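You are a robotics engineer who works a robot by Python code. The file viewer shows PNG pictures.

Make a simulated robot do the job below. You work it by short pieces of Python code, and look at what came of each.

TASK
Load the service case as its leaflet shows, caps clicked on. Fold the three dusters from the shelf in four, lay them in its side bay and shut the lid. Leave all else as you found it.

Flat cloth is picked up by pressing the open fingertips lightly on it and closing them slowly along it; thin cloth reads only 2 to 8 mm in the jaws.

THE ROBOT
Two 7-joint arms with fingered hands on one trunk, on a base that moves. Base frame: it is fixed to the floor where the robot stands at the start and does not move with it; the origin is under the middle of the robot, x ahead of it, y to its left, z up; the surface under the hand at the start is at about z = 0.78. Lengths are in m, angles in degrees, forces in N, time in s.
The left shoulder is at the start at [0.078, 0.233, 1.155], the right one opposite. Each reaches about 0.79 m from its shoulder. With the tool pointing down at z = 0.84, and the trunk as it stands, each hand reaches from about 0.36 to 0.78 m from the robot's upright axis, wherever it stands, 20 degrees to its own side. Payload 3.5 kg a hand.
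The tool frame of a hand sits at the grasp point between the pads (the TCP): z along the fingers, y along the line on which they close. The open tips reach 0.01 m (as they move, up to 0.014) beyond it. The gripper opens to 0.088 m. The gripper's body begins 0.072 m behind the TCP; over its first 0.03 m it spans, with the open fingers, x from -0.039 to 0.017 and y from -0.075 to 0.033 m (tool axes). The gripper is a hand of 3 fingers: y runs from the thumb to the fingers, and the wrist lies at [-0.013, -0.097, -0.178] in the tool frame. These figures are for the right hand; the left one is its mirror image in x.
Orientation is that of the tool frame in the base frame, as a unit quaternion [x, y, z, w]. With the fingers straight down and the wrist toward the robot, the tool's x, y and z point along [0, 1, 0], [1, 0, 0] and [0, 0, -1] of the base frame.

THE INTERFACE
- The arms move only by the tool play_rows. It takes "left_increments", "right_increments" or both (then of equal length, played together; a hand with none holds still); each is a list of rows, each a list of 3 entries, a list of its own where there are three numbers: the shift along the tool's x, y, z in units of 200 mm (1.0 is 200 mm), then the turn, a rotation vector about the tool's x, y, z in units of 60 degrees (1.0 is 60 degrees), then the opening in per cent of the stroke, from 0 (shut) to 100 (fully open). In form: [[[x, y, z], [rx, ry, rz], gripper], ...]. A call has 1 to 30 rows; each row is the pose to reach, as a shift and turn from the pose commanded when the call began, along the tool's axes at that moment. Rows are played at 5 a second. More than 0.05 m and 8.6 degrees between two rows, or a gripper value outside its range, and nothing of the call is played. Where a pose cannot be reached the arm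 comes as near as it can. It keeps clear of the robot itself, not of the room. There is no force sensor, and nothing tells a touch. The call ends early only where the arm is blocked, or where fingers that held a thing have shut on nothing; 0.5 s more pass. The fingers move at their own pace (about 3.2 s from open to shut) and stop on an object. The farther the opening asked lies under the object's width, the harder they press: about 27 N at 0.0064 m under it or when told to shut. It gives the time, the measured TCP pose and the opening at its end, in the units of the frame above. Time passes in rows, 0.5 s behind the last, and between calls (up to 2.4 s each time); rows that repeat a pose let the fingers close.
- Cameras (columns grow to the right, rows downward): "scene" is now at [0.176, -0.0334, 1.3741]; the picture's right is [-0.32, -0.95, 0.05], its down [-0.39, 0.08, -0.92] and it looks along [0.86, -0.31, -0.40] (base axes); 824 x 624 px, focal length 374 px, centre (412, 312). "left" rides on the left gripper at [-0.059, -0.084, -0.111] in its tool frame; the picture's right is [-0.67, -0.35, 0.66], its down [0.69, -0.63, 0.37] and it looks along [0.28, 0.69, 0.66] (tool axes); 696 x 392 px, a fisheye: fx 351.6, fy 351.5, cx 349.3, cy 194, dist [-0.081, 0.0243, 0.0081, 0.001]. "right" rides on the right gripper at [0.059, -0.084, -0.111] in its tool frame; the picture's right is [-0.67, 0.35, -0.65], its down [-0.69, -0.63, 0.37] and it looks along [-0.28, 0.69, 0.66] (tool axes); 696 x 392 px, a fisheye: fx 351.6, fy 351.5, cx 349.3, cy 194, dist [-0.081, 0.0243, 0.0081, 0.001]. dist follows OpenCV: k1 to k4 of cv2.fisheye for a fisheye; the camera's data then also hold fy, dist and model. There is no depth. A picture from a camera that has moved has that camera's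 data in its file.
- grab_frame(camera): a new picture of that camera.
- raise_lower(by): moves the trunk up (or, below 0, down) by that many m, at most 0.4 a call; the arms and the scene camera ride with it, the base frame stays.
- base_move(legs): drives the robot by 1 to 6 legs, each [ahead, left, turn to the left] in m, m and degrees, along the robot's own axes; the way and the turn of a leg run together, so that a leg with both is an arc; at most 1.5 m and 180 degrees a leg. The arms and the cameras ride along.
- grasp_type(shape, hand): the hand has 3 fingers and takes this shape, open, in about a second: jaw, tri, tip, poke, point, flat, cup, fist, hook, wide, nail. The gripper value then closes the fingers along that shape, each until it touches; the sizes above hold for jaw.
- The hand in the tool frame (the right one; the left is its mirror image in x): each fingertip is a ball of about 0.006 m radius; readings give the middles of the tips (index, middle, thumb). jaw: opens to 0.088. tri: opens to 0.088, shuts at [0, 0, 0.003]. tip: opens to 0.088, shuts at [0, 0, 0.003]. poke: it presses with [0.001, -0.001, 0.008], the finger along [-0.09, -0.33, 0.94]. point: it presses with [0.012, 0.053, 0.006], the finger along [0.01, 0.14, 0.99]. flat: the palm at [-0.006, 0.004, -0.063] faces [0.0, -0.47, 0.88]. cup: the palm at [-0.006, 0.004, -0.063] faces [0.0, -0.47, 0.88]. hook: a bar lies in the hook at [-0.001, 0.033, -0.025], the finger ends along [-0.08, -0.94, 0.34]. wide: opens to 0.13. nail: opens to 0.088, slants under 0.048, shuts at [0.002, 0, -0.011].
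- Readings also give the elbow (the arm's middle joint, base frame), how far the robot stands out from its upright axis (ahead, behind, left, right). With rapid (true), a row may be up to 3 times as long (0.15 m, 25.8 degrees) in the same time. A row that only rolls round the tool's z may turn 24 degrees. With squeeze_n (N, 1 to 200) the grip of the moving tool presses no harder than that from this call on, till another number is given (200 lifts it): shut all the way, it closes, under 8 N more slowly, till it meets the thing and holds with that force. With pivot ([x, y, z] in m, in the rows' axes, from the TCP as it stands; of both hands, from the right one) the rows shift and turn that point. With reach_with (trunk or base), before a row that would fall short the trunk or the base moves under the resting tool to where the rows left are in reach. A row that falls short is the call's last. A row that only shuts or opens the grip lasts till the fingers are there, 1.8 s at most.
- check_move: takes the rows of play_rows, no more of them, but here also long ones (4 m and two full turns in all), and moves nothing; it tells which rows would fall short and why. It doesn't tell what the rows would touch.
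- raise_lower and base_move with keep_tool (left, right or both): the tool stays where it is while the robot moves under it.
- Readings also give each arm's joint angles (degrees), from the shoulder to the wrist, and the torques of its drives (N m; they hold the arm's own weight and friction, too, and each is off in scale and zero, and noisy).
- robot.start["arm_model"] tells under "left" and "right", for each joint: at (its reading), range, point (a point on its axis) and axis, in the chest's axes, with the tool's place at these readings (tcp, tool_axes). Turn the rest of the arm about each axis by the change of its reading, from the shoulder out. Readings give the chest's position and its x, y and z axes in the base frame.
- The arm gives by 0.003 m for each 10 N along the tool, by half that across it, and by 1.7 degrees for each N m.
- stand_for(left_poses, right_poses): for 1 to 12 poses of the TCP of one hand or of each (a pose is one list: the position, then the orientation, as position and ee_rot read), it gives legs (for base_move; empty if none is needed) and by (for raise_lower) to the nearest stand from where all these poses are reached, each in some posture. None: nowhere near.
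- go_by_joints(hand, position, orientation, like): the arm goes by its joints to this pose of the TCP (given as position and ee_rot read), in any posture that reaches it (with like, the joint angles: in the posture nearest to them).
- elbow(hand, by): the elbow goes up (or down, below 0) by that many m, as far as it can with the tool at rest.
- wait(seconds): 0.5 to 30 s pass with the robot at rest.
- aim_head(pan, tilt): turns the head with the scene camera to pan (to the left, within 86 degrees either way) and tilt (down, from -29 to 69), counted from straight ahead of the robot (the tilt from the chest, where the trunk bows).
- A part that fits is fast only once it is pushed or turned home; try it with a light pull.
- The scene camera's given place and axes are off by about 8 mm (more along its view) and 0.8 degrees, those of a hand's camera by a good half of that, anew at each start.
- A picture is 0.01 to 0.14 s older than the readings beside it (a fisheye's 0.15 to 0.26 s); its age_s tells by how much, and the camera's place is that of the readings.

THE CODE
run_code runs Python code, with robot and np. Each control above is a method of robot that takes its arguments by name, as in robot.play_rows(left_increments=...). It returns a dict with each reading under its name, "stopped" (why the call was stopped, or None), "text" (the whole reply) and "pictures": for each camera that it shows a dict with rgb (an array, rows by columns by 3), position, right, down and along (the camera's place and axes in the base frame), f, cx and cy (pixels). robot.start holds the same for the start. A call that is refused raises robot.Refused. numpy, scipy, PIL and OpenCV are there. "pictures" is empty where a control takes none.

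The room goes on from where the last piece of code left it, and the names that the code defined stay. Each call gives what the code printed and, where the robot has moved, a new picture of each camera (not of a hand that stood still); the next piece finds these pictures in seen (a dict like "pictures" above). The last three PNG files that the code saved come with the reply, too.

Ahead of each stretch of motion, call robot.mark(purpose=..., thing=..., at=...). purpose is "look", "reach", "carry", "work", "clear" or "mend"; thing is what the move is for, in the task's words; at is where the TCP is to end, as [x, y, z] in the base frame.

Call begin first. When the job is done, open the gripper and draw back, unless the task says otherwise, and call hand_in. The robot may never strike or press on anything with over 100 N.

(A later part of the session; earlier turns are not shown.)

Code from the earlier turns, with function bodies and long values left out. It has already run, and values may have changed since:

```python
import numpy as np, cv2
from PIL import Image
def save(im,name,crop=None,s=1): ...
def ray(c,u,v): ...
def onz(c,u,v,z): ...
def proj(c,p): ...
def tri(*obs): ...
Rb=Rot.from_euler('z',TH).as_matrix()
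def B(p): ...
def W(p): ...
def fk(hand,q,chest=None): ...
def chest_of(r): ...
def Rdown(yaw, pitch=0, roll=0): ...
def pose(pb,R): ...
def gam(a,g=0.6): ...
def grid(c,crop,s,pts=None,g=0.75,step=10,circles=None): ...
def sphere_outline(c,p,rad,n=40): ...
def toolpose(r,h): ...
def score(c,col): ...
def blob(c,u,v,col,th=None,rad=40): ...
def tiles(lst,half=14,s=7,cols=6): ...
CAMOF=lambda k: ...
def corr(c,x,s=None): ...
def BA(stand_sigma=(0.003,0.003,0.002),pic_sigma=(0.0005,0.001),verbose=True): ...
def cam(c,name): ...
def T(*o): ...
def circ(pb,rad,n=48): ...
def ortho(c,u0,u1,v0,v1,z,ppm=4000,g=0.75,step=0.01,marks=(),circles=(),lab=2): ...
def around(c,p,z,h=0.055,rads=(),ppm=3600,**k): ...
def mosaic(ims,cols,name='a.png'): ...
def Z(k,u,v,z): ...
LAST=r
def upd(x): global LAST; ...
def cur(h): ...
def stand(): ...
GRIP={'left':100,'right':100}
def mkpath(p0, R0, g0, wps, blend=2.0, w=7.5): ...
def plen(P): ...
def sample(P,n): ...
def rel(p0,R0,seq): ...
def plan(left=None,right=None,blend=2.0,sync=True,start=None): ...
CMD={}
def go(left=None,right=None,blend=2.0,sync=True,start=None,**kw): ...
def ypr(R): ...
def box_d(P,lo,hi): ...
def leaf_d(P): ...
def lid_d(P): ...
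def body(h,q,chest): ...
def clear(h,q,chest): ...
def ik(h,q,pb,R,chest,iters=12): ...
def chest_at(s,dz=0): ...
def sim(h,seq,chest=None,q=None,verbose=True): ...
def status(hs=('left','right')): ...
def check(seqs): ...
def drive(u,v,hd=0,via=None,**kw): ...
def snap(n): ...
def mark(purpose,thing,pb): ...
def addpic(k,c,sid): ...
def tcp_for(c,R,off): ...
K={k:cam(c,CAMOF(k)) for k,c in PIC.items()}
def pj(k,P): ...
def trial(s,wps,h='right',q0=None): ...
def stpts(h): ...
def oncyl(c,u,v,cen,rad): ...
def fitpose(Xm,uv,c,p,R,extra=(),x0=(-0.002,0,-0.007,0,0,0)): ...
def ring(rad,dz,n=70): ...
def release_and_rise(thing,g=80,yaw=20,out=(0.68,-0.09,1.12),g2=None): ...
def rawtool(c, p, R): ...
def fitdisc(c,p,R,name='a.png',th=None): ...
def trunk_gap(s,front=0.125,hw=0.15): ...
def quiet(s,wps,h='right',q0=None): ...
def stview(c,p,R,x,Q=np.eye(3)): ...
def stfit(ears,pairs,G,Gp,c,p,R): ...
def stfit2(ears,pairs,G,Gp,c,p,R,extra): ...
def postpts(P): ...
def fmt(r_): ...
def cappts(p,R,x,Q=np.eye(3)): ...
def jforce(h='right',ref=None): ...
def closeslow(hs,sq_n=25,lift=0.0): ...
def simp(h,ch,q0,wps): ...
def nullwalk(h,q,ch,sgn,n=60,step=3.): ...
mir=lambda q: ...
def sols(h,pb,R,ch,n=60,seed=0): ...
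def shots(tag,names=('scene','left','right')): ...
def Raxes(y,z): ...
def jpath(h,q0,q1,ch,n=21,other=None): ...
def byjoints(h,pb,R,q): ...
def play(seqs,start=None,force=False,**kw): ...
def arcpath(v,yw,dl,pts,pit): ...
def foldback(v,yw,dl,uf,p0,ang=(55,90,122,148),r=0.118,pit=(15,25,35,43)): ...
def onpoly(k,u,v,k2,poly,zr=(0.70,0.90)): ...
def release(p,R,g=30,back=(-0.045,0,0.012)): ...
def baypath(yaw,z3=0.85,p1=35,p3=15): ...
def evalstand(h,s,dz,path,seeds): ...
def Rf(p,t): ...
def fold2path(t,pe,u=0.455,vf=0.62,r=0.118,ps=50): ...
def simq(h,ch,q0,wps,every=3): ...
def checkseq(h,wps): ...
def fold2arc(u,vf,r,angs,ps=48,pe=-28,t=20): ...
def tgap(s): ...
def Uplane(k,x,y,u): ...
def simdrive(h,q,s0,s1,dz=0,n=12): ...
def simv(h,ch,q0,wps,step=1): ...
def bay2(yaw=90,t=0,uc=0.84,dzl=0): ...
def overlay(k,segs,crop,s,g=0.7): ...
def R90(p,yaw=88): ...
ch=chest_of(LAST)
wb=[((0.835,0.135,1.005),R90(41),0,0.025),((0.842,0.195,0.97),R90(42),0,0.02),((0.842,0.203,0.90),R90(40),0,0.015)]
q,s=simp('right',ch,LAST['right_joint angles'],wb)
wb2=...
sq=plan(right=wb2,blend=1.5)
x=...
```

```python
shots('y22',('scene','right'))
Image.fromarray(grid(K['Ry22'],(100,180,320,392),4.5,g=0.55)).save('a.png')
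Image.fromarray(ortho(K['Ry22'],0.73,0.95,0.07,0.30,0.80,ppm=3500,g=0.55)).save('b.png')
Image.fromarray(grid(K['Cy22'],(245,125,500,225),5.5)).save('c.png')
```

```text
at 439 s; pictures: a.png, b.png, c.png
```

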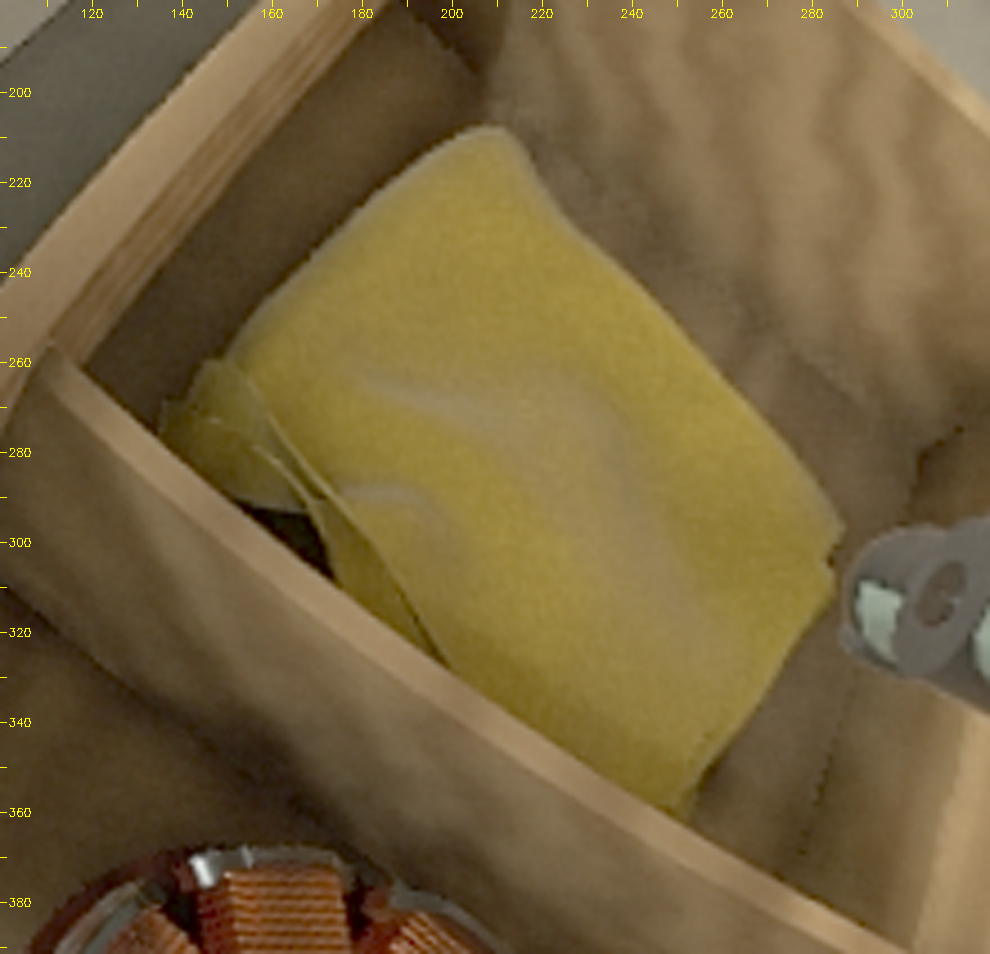

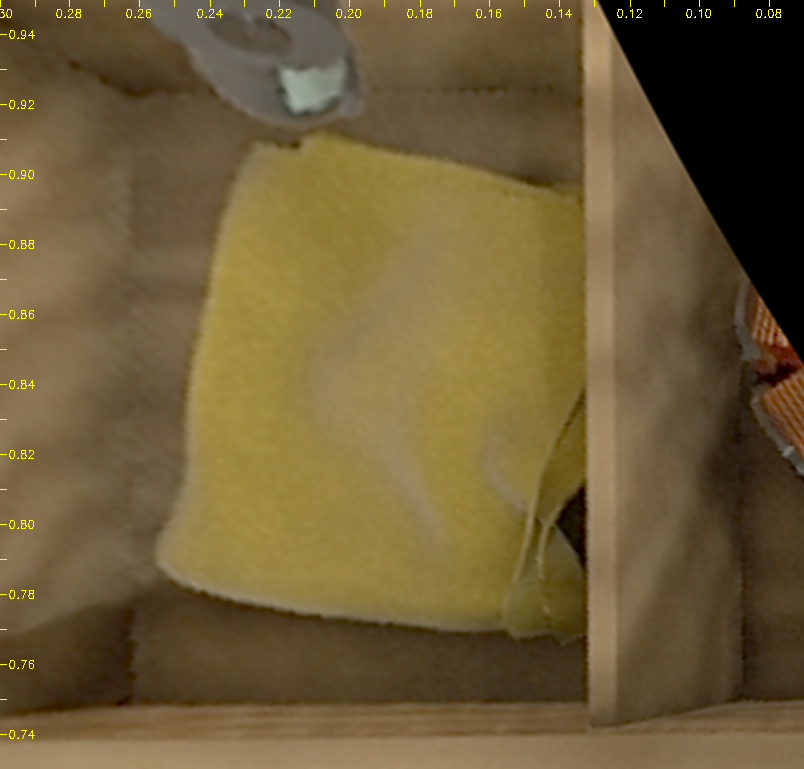

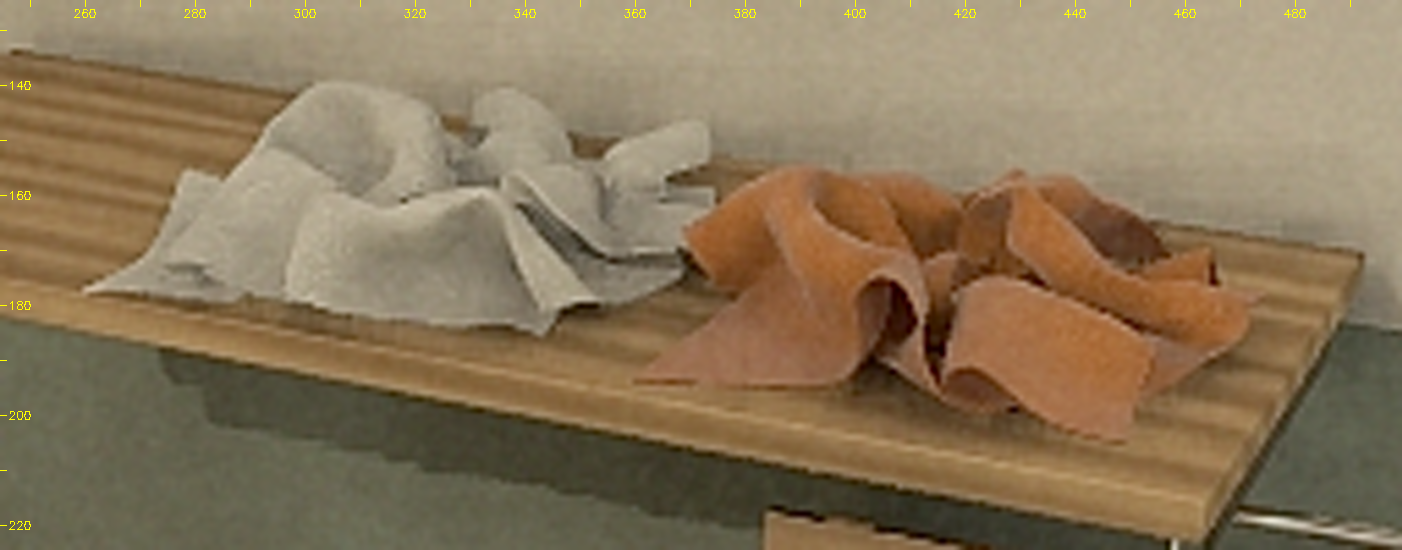

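```python
ch=chest_of(LAST);s0=stand();So=(0.243,0.195,0)
for tgt in [((0.76,0.04,1.07),Rdown(65,35),60,0.03),((0.75,0.12,1.10),Rdown(68,40),60,0.03)]:
    q,s=simp('right',ch,LAST['right_joint angles'],[tgt]);print(s)
    print(simdrive('right',q,s0,So,0.13))
    c2=chest_at(So,0.13)
    print(simp('right',c2,q,[((0.80,0.125,1.22),Rdown(15,48),60,0.03),((0.87,0.135,1.168),None,60,0.03)])[1])
print(simdrive('left',LAST['left_joint angles'],s0,So,0.13))
print(simp('left',c2,LAST['left_joint angles'],[((0.80,0.265,1.22),Rdown(-15,48),60,0.03),((0.86,0.255,1.168),None,60,0.03)])[1])
```

```text
err 0.0002 ext 0.479 dq 43 margin J4 24 leaf 0.037 lid 0.108 shelf 0.057 table 0.252 case 0.152 q [-34  90  22 120  21 -13  74] elb [ 0.6  -0.39  1.23]
({'leaf': 0.172, 'lid': 0.27, 'shelf': 0.137, 'table': 0.438, 'case': 0.344, 'cloth-leaf': 0.114, 'trunk': 0.038}, array([ 0.687, -0.231,  1.2  ]))
err 0.0002 ext 0.433 dq 10 margin J4 12 leaf 0.103 lid 0.203 shelf 0.027 table 0.329 case 0.275 q [ 47  31 -44  97  -3 -52  80] elb [ 0.51 -0.15  1.17]
err 0.0001 ext 0.480 dq 22 margin J4 24 leaf 0.048 lid 0.109 shelf 0.052 table 0.253 case 0.153 q [ 11 100 -22 120  -8 -20 114] elb [ 0.64 -0.33  1.26]
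({'leaf': 0.19, 'lid': 0.282, 'shelf': 0.124, 'table': 0.456, 'case': 0.364, 'cloth-leaf': 0.117, 'trunk': 0.038}, array([ 0.746, -0.176,  1.23 ]))
err 0.0002 ext 0.432 dq 7 margin J4 16 leaf 0.110 lid 0.203 shelf 0.027 table 0.371 case 0.275 q [ 55  37 -56  97  -3 -56  96] elb [ 0.53 -0.17  1.21]
({'leaf': 0.137, 'lid': 0.33, 'shelf': 0.128, 'table': 0.258, 'case': 0.324, 'cloth-leaf': 0.067, 'trunk': 0.038}, array([0.76 , 0.393, 1.163]))
err 0.0002 ext 0.425 dq 6 margin J4 17 leaf 0.092 lid 0.216 shelf 0.036 table 0.257 case 0.276 q [ 36  18 -27  99   0 -48  53] elb [0.47 0.49 1.11]
at 439 s; pictures: none, as the robot has not moved
```

```python
def relpose(a,l,z,yaw,pit,s=None):
    s=stand() if s is None else s;t=np.radians(s[2])
    return np.array([s[0]+a*np.cos(t)-l*np.sin(t),s[1]+a*np.sin(t)+l*np.cos(t),z]),Rdown(yaw+s[2],pit)
So=(0.20,0.195,0)
pl,Rl=relpose(0.52,0.17,1.11,-10,42)
mark('reach','orange duster',(0.86,0.195,1.19))
x=go(left=[(pl,Rl,60,0.03)],right=[((0.76,0.11,1.04),Rdown(78,28),60,0.03),((0.735,0.135,1.11),Rdown(66,42),60,0.03)],blend=2)
assert not x.get('short')
x=upd(robot.raise_lower(by=0.13));assert not x.get('stopped')
s0=stand();ok=True
for h in ('left','right'):
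    r=simdrive(h,LAST[h+'_joint angles'],s0,So);print(h,r);ok&=min(r[0].values())>0.035
if ok:
    x=drive(*So);x=upd(robot.aim_head(pan=0,tilt=33))
status()
```

```text
left ({'leaf': 0.211, 'lid': 0.392, 'shelf': 0.199, 'table': 0.264, 'case': 0.398, 'cloth-leaf': 0.081, 'trunk': 0.053}, array([0.717, 0.365, 1.241]))
right ({'leaf': 0.197, 'lid': 0.31, 'shelf': 0.142, 'table': 0.462, 'case': 0.371, 'cloth-leaf': 0.111, 'trunk': 0.053}, array([ 0.705, -0.155,  1.242]))
t 447.6 stand [0.2042 0.1966 0.8   ] travel [-0.423, 0.031] out [0.56, 0.26, 0.39, 0.6]
left [0.7177 0.379  1.2399] ypr [-9.  41.9  0. ] gap 0.053 elbow [0.3606 0.5279 1.101 ] q [23.6, 19.5, -8.1, 126.4, 29.4, -78.6, 41.0]
   tips [[-0.0047, 0.0323, 0.0027], [0.0098, 0.0321, 0.0022], [0.0, -0.032, 0.0029]] {'leaf': 0.213, 'lid': 0.399, 'shelf': 0.202, 'table': 0.265, 'case': 0.401}
right [ 0.7122 -0.141   1.2406] ypr [12.1 42.1 -0.3] gap 0.053 elbow [ 0.2775 -0.3352  1.319 ] q [12.5, 83.8, -16.3, 119.8, 23.7, -29.8, 76.4]
   tips [[0.0052, 0.0319, 0.0039], [-0.0092, 0.0318, 0.003], [-0.0004, -0.0326, 0.0033]] {'leaf': 0.223, 'lid': 0.376, 'shelf': 0.309, 'table': 0.463, 'case': 0.391}
at 448 s; pictures: scene, right, left
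```

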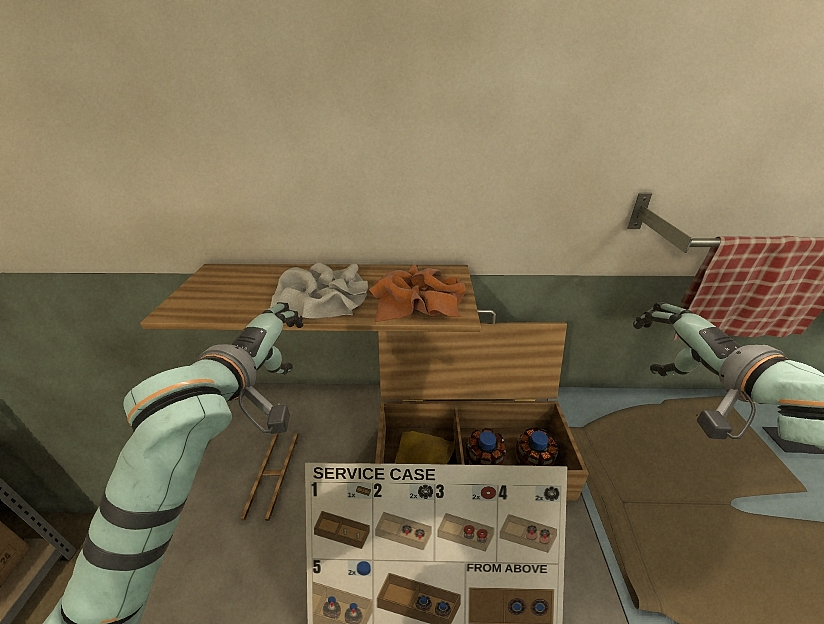

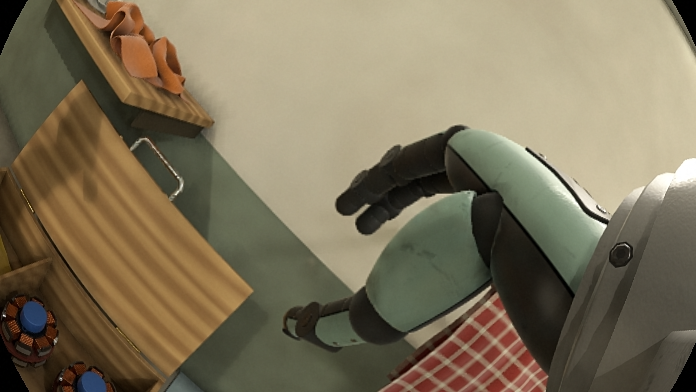

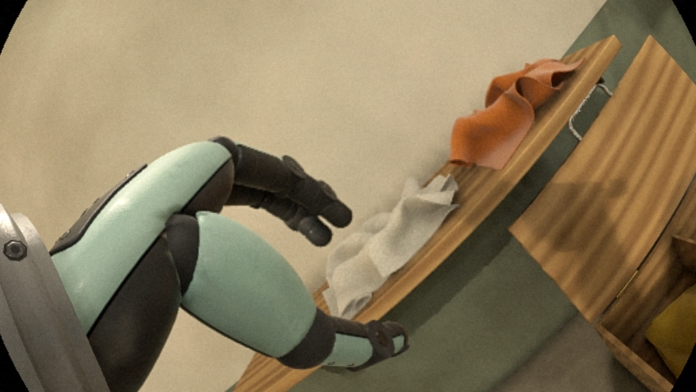

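```python
shots('o1')
a=grid(K['Co1'],(355,255,490,335),7);b=grid(K['Co1'],(375,395,475,470),7,g=0.5)
mosaic([a,b],1,'a.png')
a=grid(K['Lo1'],(440,30,630,190),4.5);b=grid(K['Ro1'],(70,0,220,140),5)
mosaic([a,b],2,'b.png')
Image.fromarray(ortho(K['Co1'],0.83,1.08,0.06,0.52,1.182,ppm=3000)).save('c.png')
```

```text
at 448 s; pictures: a.png, b.png, c.png
```

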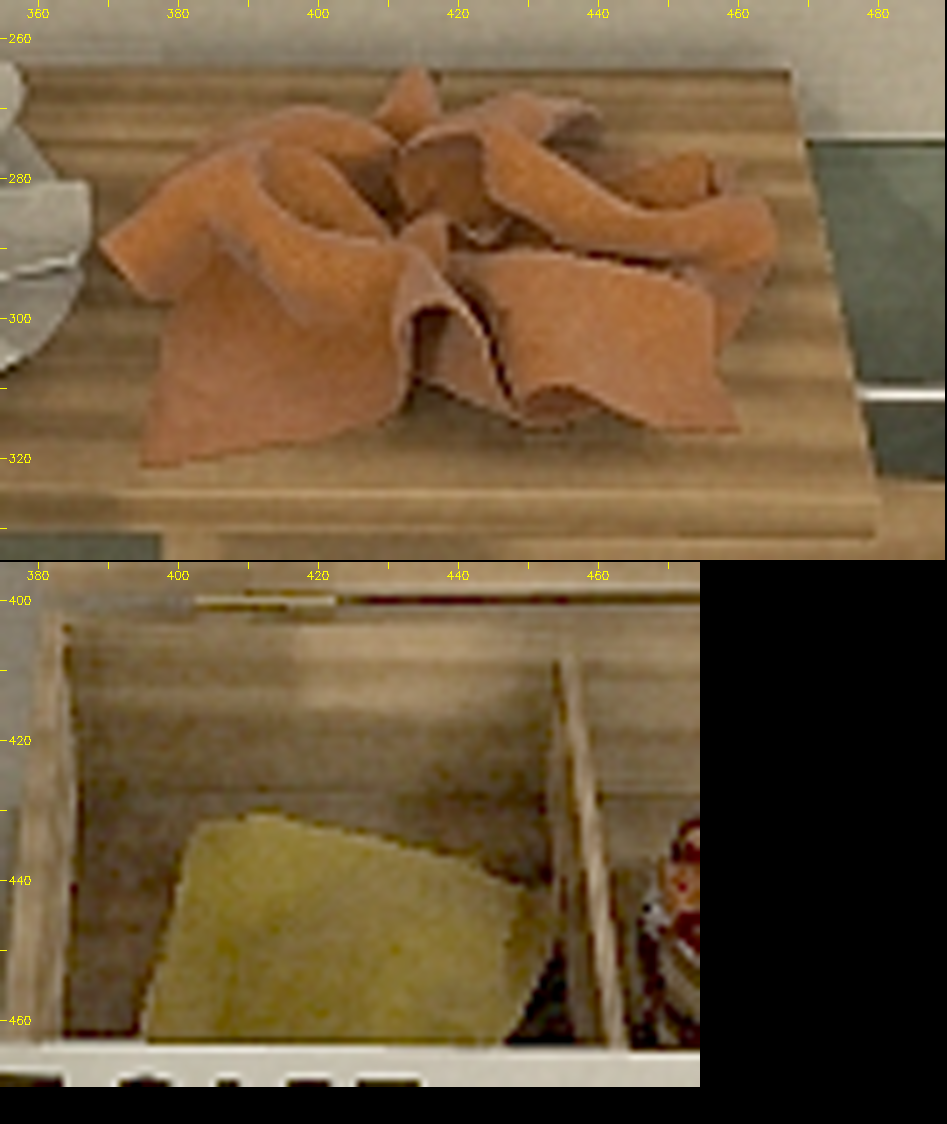

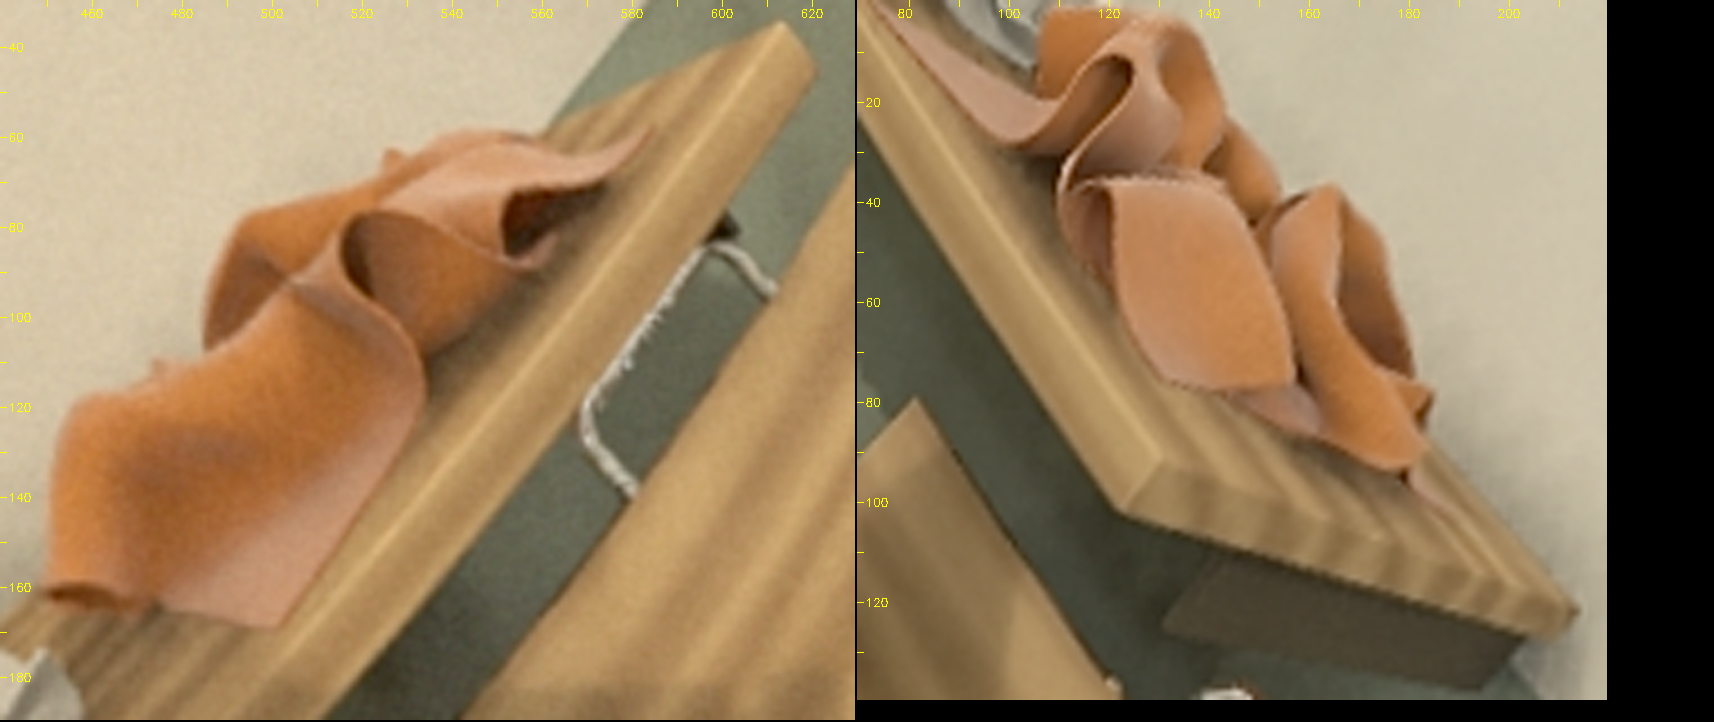

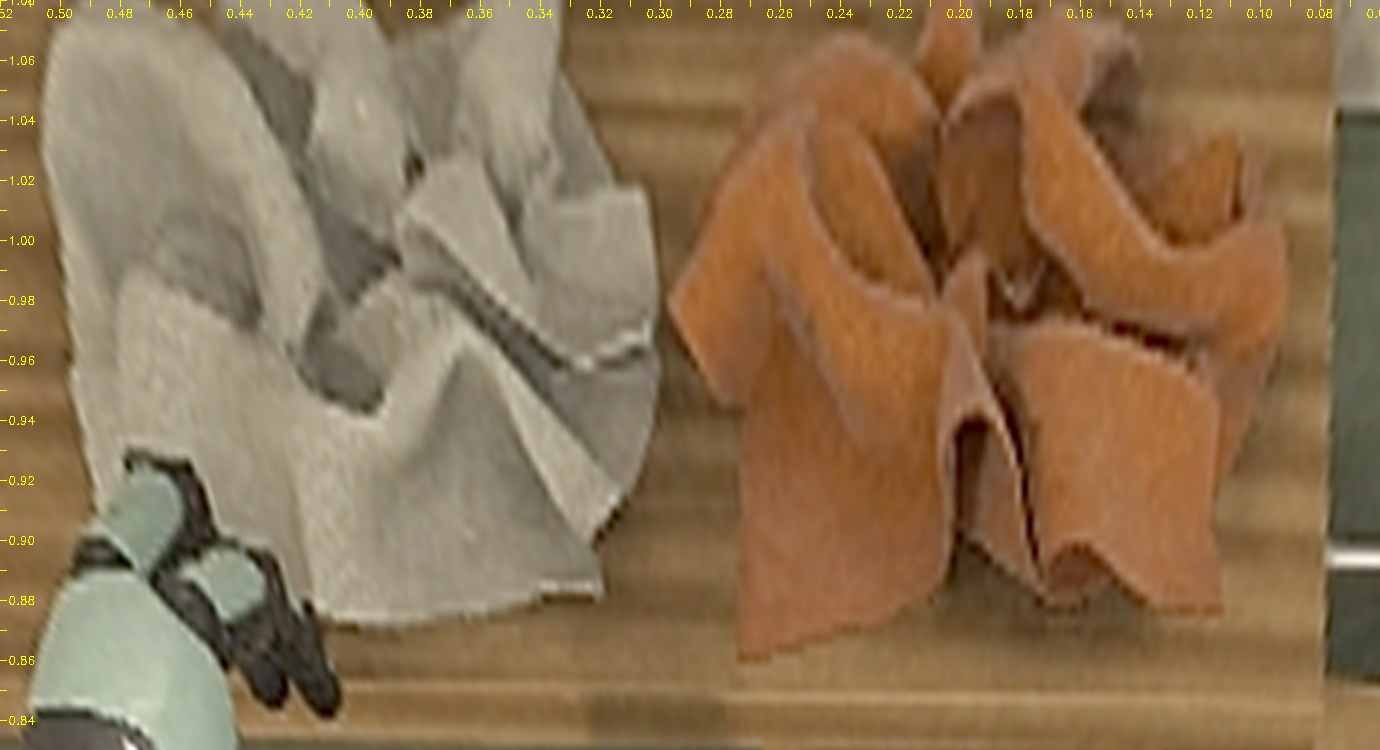

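```python
print('FL',T(('Co1',375,321),('Lo1',501,169)),'FR',T(('Co1',460,316.5),('Lo1',586,57),('Ro1',132,76)))
print('FR side hump',T(('Co1',456.5,297),('Ro1',157,76)))
print('shelf corner',T(('Co1',479.5,325),('Lo1',613,35),('Ro1',130,91)),'bracket',T(('Ro1',131,125),('Lo1',604,81)))
def hgap(g): return 0.006+0.044*g/100
def ftcp(h,f,R,g):
    return np.array(f,float)-(Rb.T@R)@np.array([0.002 if h=='left' else -0.002,hgap(g),0.003])
def dragpath(h,u0,v,ue,R,g=70,zp=1.186):
    F=[((u0-0.075,v,1.235),0.035),((u0-0.035,v,1.216),0.018),((u0-0.006,v,1.203),0.011),((u0,v,zp),0.006),((u0-0.002,v,zp),0.002),((ue+0.005,v,zp),0.007)]
    return [(ftcp(h,f,R,g),R,g,s) for f,s in F]
RL=Rdown(-15,48);RR=Rdown(15,48)
wl=dragpath('left',0.888,0.256,0.850,RL);wr=dragpath('right',0.899,0.132,0.847,RR)
ch=chest_of(LAST)
print(simp('left',ch,LAST['left_joint angles'],wl)[1]);print(simp('right',ch,LAST['right_joint angles'],wr)[1])
def plan2(wl,wr,blend=1.5,start=None):
    # both hands pass their waypoints at the same rows
    st={h:(start[h] if start and h in start else cur(h)) for h in ('left','right')}
    d=np.maximum(np.diff(mkpath(*st['left'],GRIP['left'],wl)[0]),np.diff(mkpath(*st['right'],GRIP['right'],wr)[0]))
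    return plan(left=[tuple(w[:4])+(k,) for w,k in zip(wl,d)],right=[tuple(w[:4])+(k,) for w,k in zip(wr,d)],blend=blend,start=start)
sq=plan2(wl,wr);print(len(sq['left']));check(sq)
```

```text
FL (array([0.8605, 0.2727, 1.1814]), array([0.0007, 0.0007])) FR (array([0.8744, 0.1112, 1.1816]), array([0.0018, 0.0015, 0.001 ]))
FR side hump (array([0.9269, 0.1156, 1.1929]), array([0.0005, 0.0005]))
shelf corner (array([0.847 , 0.0794, 1.18  ]), array([0.0016, 0.0008, 0.001 ])) bracket (array([0.9049, 0.0862, 1.1364]), array([0.0001, 0.0001]))
err 0.0001 ext 0.490 dq 6 margin J4 19 leaf 0.099 lid 0.214 shelf 0.034 table 0.263 case 0.269 q [ 34   9 -20  88   1 -38  39] elb [0.4  0.46 1.12]
err 0.0002 ext 0.490 dq 7 margin J4 23 leaf 0.100 lid 0.199 shelf 0.024 table 0.328 case 0.268 q [ 42  29 -41  92  -5 -46  76] elb [ 0.44 -0.14  1.17]
26
every row is in reach
left fingertips at the last pose, as now bent (base frame): [[0.869, 0.172, 1.183], [0.874, 0.186, 1.183], [0.831, 0.192, 1.135]]
right fingertips at the last pose, as now bent (base frame): [[0.857, 0.061, 1.182], [0.858, 0.047, 1.182], [0.814, 0.049, 1.134]]
at 448 s; pictures: scene
```

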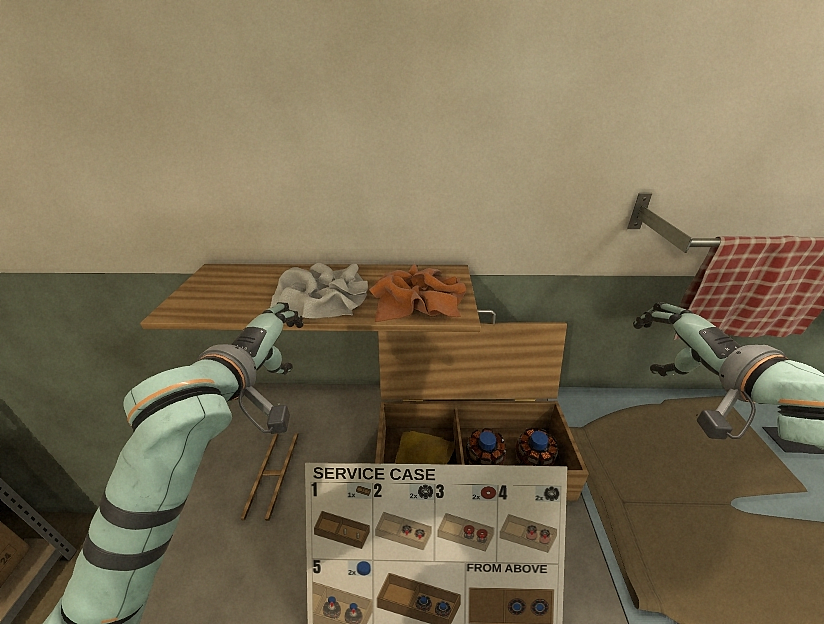

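```python
mark('reach','orange duster',(0.84,0.195,1.17))
x=play(sq);status()
```

```text
t 453.2 stand [0.2042 0.1966 0.8   ] travel [-0.423, 0.031] out [0.67, 0.26, 0.34, 0.42]
left [0.8281 0.2615 1.1613] ypr [-14.8  48.2  -0.2] gap 0.0627 elbow [0.4113 0.4782 1.123 ] q [35.0, 13.2, -25.2, 89.5, -1.4, -40.3, 47.8]
   tips [[-0.0065, 0.036, 0.0031], [0.0096, 0.0372, 0.0026], [0.0002, -0.0366, 0.0022]] {'leaf': 0.102, 'lid': 0.247, 'shelf': 0.068, 'table': 0.283, 'case': 0.276}
right [0.8254 0.1281 1.1614] ypr [15.3 48.  -0.1] gap 0.0625 elbow [ 0.4417 -0.1426  1.168 ] q [41.3, 29.7, -41.4, 93.2, -4.4, -46.3, 76.0]
   tips [[0.0051, 0.0372, 0.0042], [-0.009, 0.0375, 0.0031], [-0.0002, -0.0368, 0.0028]] {'leaf': 0.103, 'lid': 0.244, 'shelf': 0.071, 'table': 0.328, 'case': 0.277}
at 453 s; pictures: scene, right, left
```

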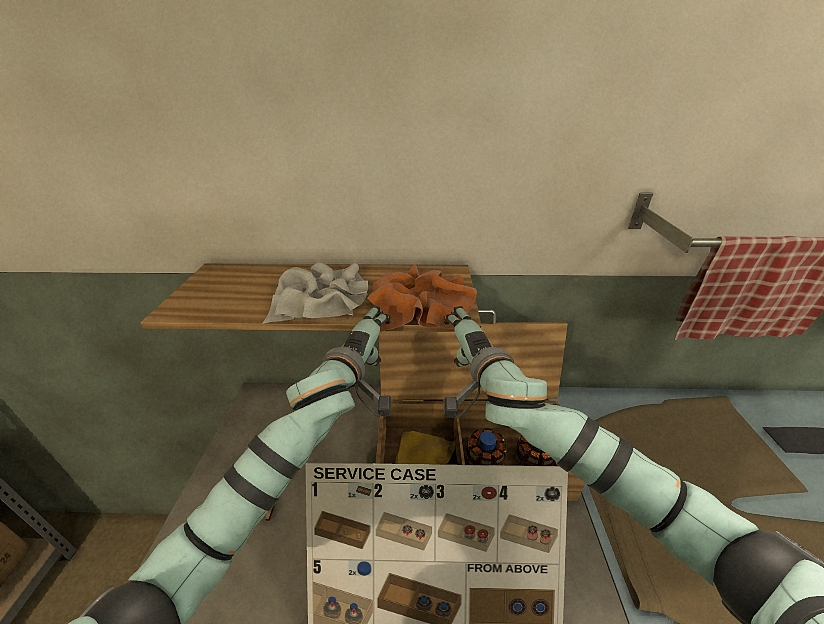

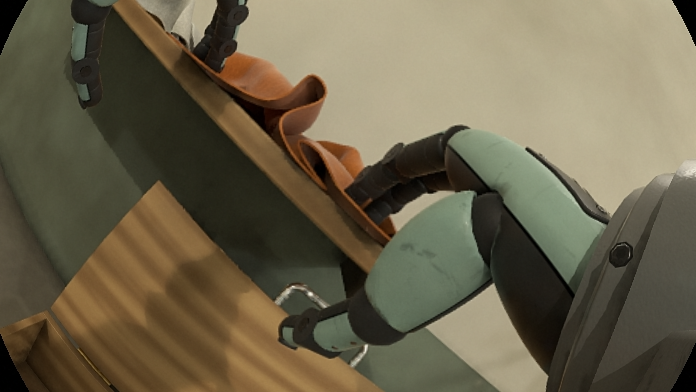

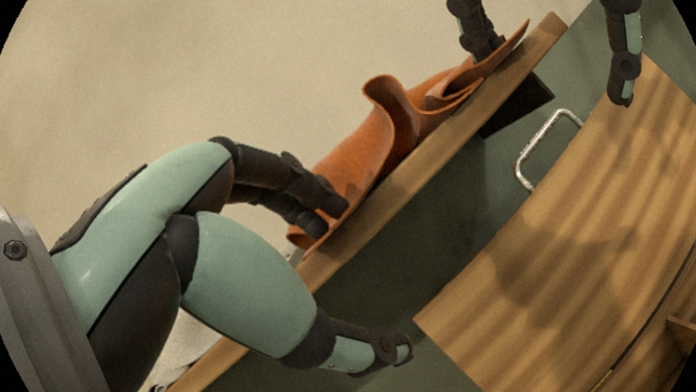

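```python
shots('o2')
a=grid(K['Lo2'],(260,160,400,290),5);b=grid(K['Lo2'],(420,0,560,130),5)
c=grid(K['Ro2'],(150,0,290,130),5);d=grid(K['Ro2'],(290,140,430,270),5)
mosaic([a,b,c,d],2,'a.png')
Image.fromarray(grid(K['Co2'],(350,255,495,350),8)).save('b.png')
```

```text
at 453 s; pictures: a.png, b.png
```

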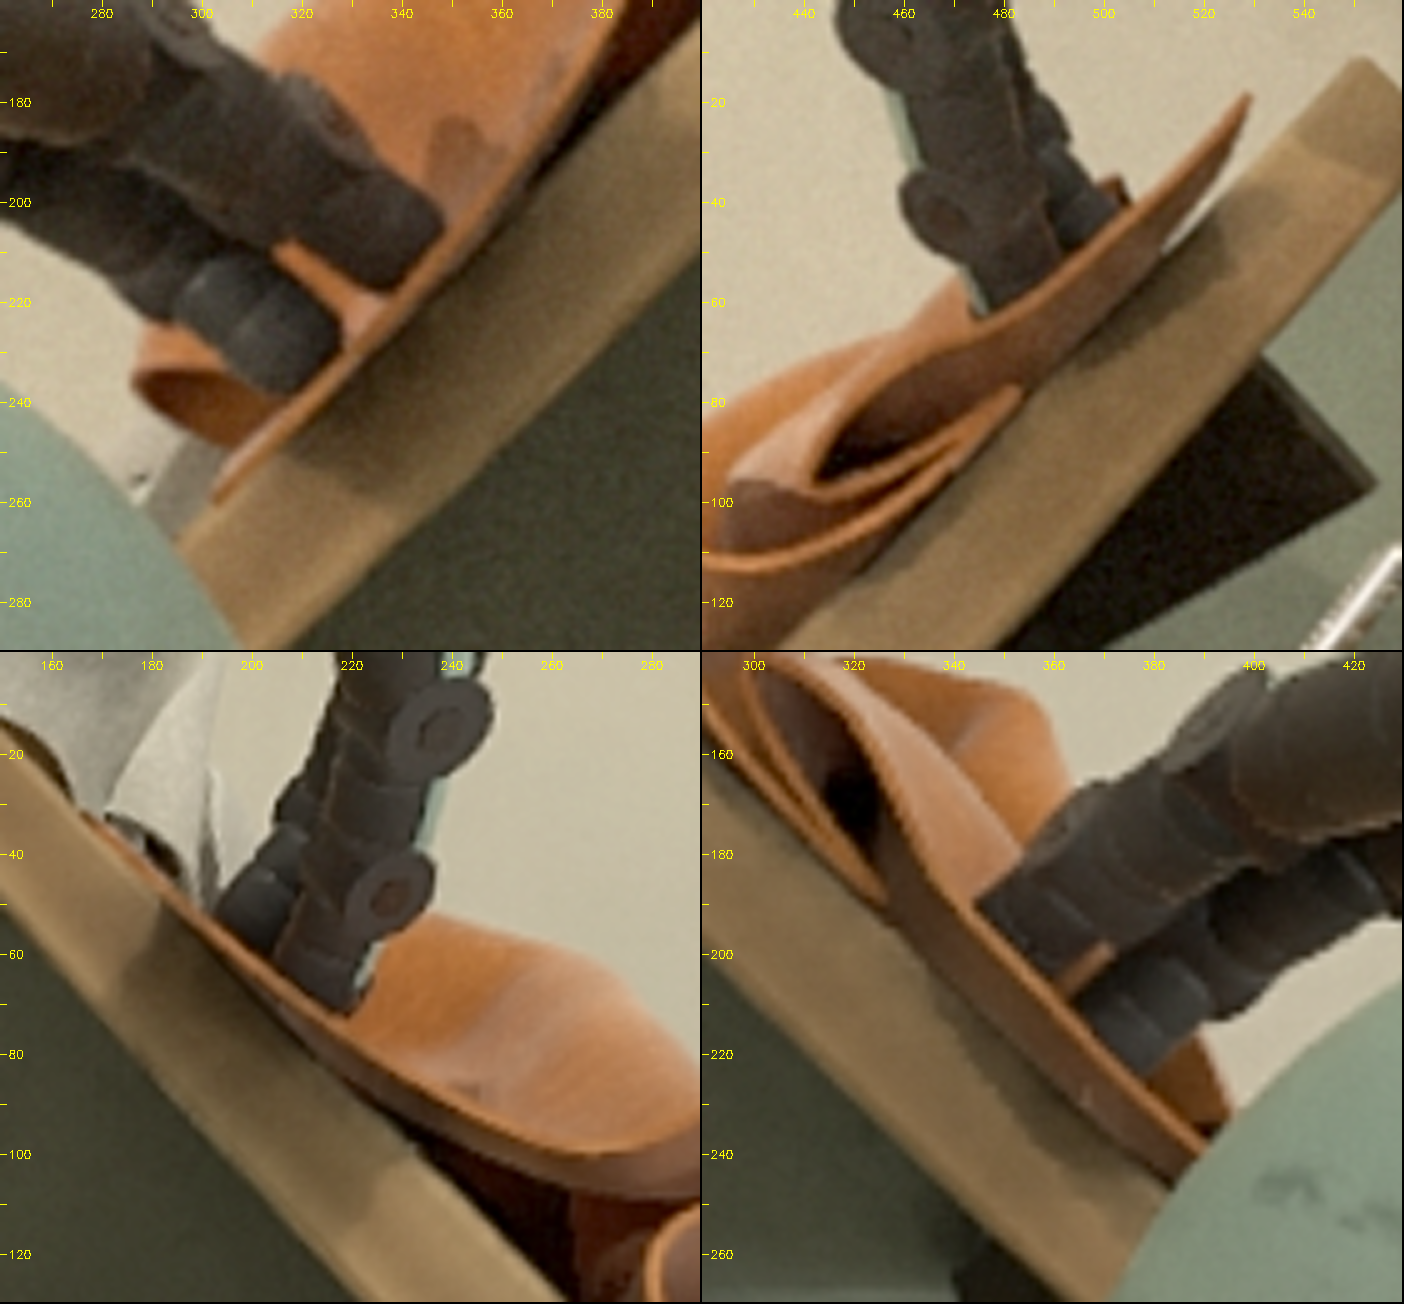

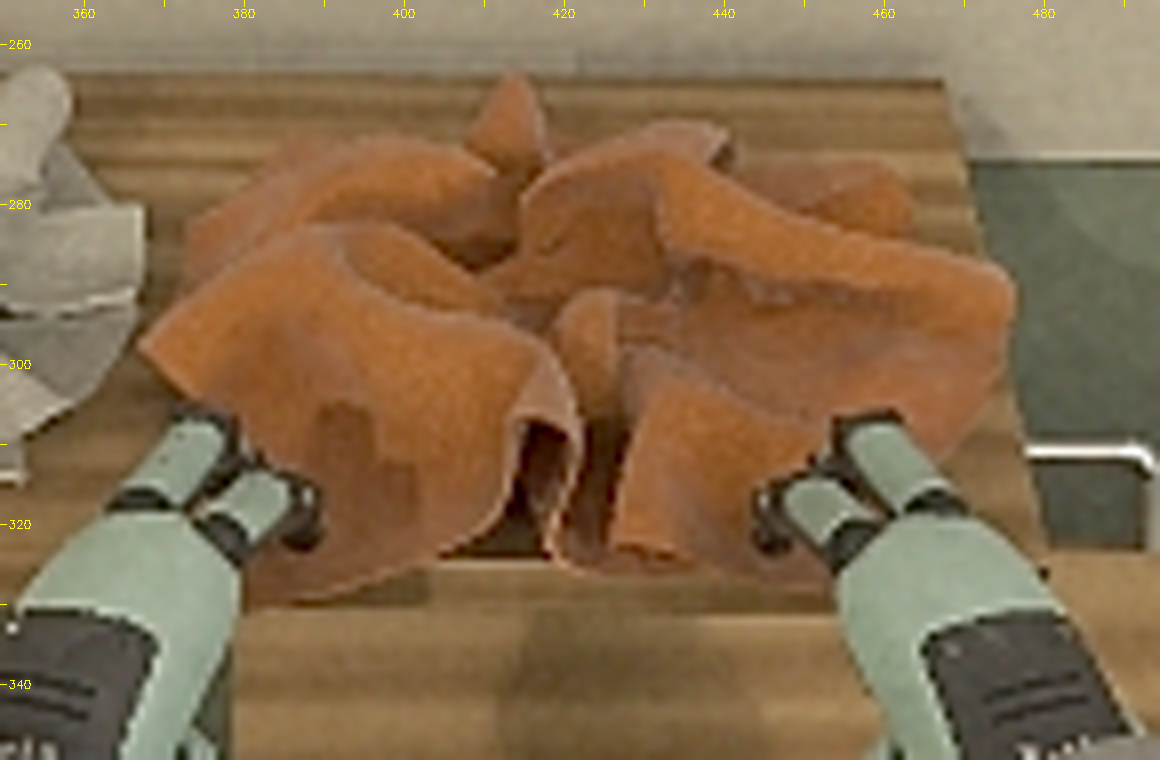

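```python
print(T(('Lo2',302,260),('Ro2',165,31)))
def closepath(h,ue,v,R,g0=70):
    F=[((ue+0.005,v,1.187),40),((ue+0.004,v,1.189),22),((ue+0.003,v,1.194),10),((ue+0.003,v,1.198),0)];out=[];gp=g0
    for f,g in F:
        out.append((ftcp(h,f,R,g),R,g,0.01,max(1.5,(gp-g)/6.5)));gp=g
    return out+[(None,None,0,0.01,2)]
st={h:CMD[h] for h in ('left','right')}
sq=plan(left=closepath('left',0.850,0.256,RL),right=closepath('right',0.847,0.132,RR),start=st,blend=0.6)
x=play(sq,start=st,squeeze_n=25);status()
```

```text
(array([0.8255, 0.2737, 1.1794]), array([0.0001, 0.0001]))
t 456.5 stand [0.2042 0.1966 0.8   ] travel [-0.423, 0.031] out [0.66, 0.26, 0.34, 0.42]
left [0.8468 0.2566 1.1958] ypr [-14.7  48.1  -0.3] gap 0.0 elbow [0.4349 0.4734 1.144 ] q [40.7, 13.4, -24.3, 87.4, 3.6, -43.6, 46.8]
   tips [[-0.0052, 0.0014, 0.0026], [0.0096, -0.0018, 0.003], [0.0013, -0.0052, 0.0026]] {'leaf': 0.129, 'lid': 0.244, 'shelf': 0.066, 'table': 0.304, 'case': 0.307}
right [0.8433 0.1336 1.1957] ypr [15.3 47.9 -0.2] gap 0.0 elbow [ 0.4612 -0.1358  1.189 ] q [46.6, 29.7, -40.8, 91.3, 2.1, -48.2, 73.4]
   tips [[0.0066, 0.0007, 0.0031], [-0.0096, 0.0004, 0.0052], [-0.0015, -0.0067, 0.0027]] {'leaf': 0.137, 'lid': 0.243, 'shelf': 0.068, 'table': 0.348, 'case': 0.307}
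at 457 s; pictures: scene, right, left
```

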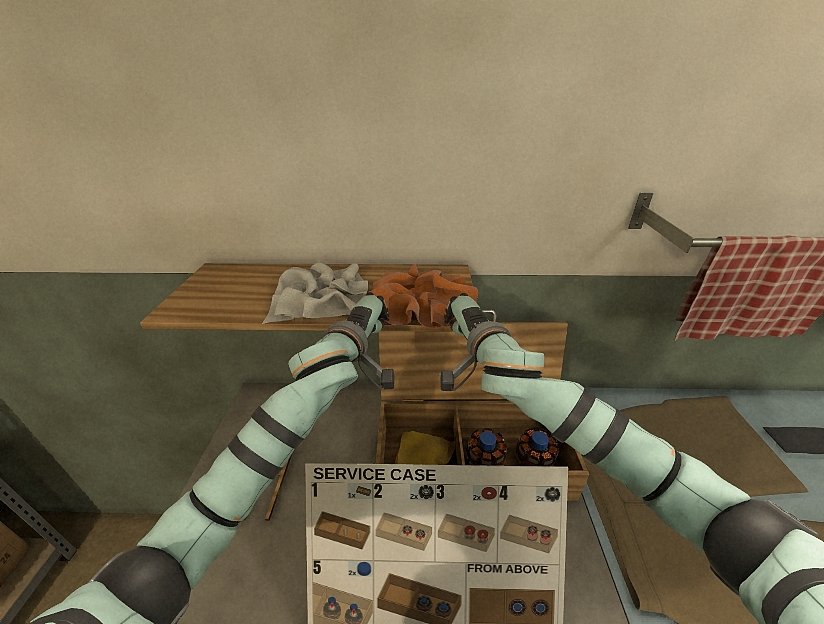

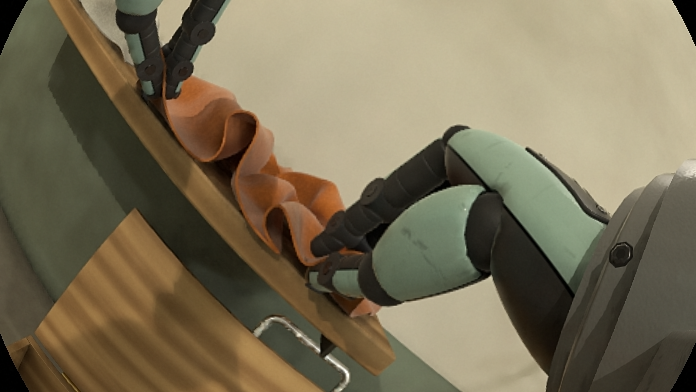

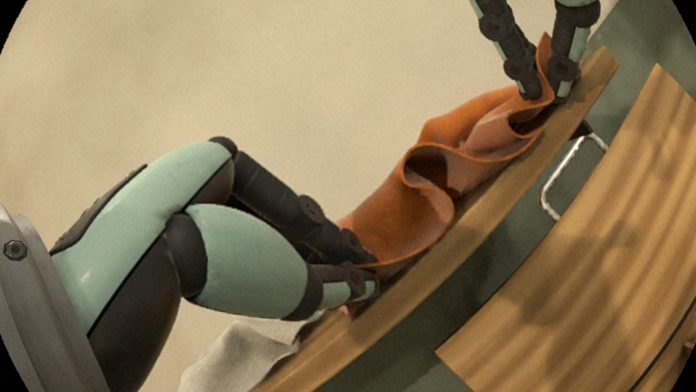

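```python
shots('o3',('left','right'))
a=grid(K['Lo3'],(290,210,430,340),5,g=0.6);b=grid(K['Lo3'],(470,10,610,140),5,g=0.6)
c=grid(K['Ro3'],(100,20,240,150),5,g=0.6);d=grid(K['Ro3'],(260,200,400,330),5,g=0.6)
mosaic([a,b,c,d],2,'a.png')
```

```text
at 457 s; pictures: a.png
```

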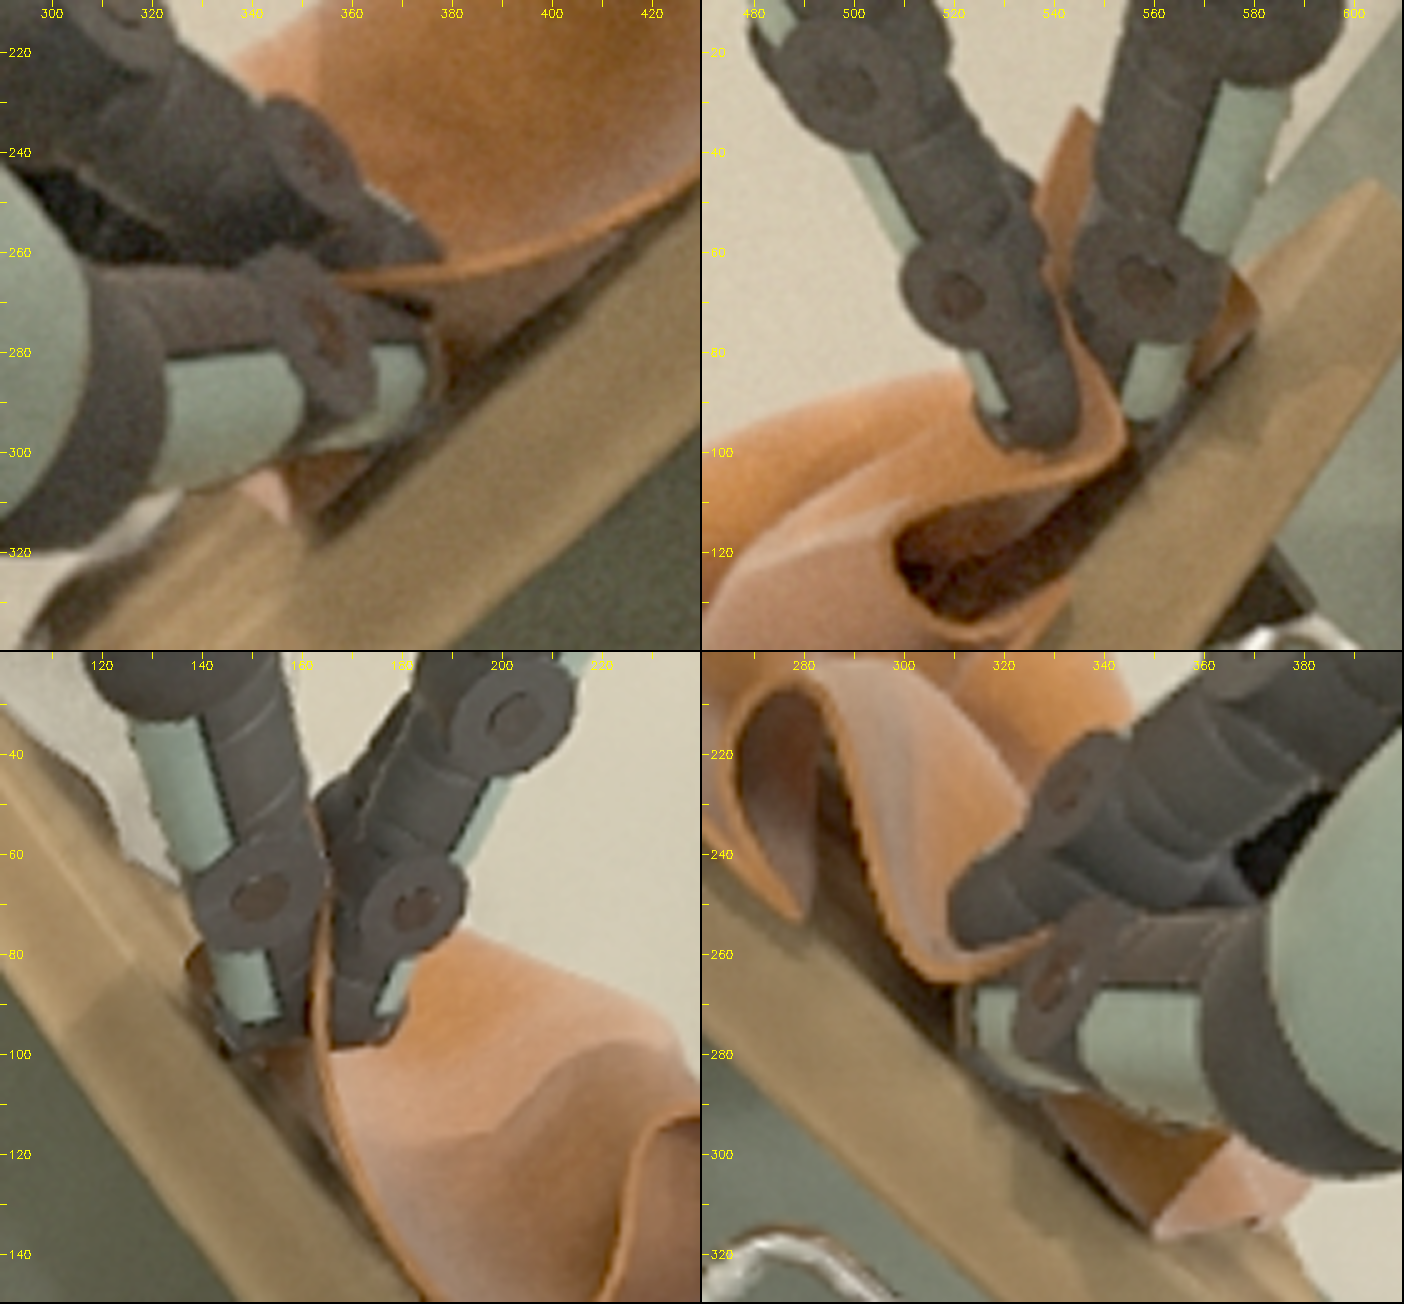

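```python
wl=[((0.83,0.262,1.25),None,0,0.014),((0.79,0.278,1.32),Rdown(-8,32),0,0.018),((0.74,0.29,1.37),Rdown(-5,25),0,0.018)]
wr=[((0.827,0.115,1.25),None,0,0.014),((0.79,0.085,1.32),Rdown(8,32),0,0.018),((0.74,0.075,1.37),Rdown(5,25),0,0.018)]
sq=plan2(wl,wr,blend=2.5);sim('left',sq['left']);sim('right',sq['right'])
mark('carry','orange duster',(0.37,0.63,1.0))
x=play(sq);status()
```

```text
left n 16 err 0.0001 {'leaf': 0.128, 'lid': 0.242, 'shelf': 0.064, 'table': 0.305, 'case': 0.308} q [  61.    0.   -2.  107.   44. -132.   61.] elbow [0.4928 0.3898 1.2258] ext 0.395
right n 16 err 0.0002 {'leaf': 0.138, 'lid': 0.241, 'shelf': 0.067, 'table': 0.35, 'case': 0.308} q [  67.   41.  -27.  111.   72. -117.   88.] elbow [ 0.5033 -0.1633  1.3109] ext 0.379
t 460.3 stand [0.2042 0.1966 0.8   ] travel [-0.423, 0.031] out [0.56, 0.26, 0.31, 0.45]
left [0.7394 0.289  1.3705] ypr [-5.2 25.1  0.2] gap 0.0 elbow [0.5042 0.4405 1.243 ] q [62.8, 11.5, -10.5, 108.1, 55.5, -132.3, 73.4]
   tips [[-0.0052, 0.0014, 0.0026], [0.0093, -0.0029, 0.0023], [0.0002, -0.0037, 0.0033]] {'leaf': 0.196, 'lid': 0.442, 'shelf': 0.279, 'table': 0.403, 'case': 0.397}
right [0.7395 0.0743 1.3693] ypr [ 4.8 25.   0.4] gap 0.0 elbow [ 0.5013 -0.1683  1.316 ] q [67.5, 42.3, -28.2, 112.4, 72.6, -116.6, 88.9]
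   tips [[0.0057, -0.0003, 0.0019], [-0.0096, 0.0004, 0.0052], [-0.0014, -0.0048, 0.0026]] {'leaf': 0.272, 'lid': 0.436, 'shelf': 0.278, 'table': 0.476, 'case': 0.435}
at 460 s; pictures: scene, right, left
```

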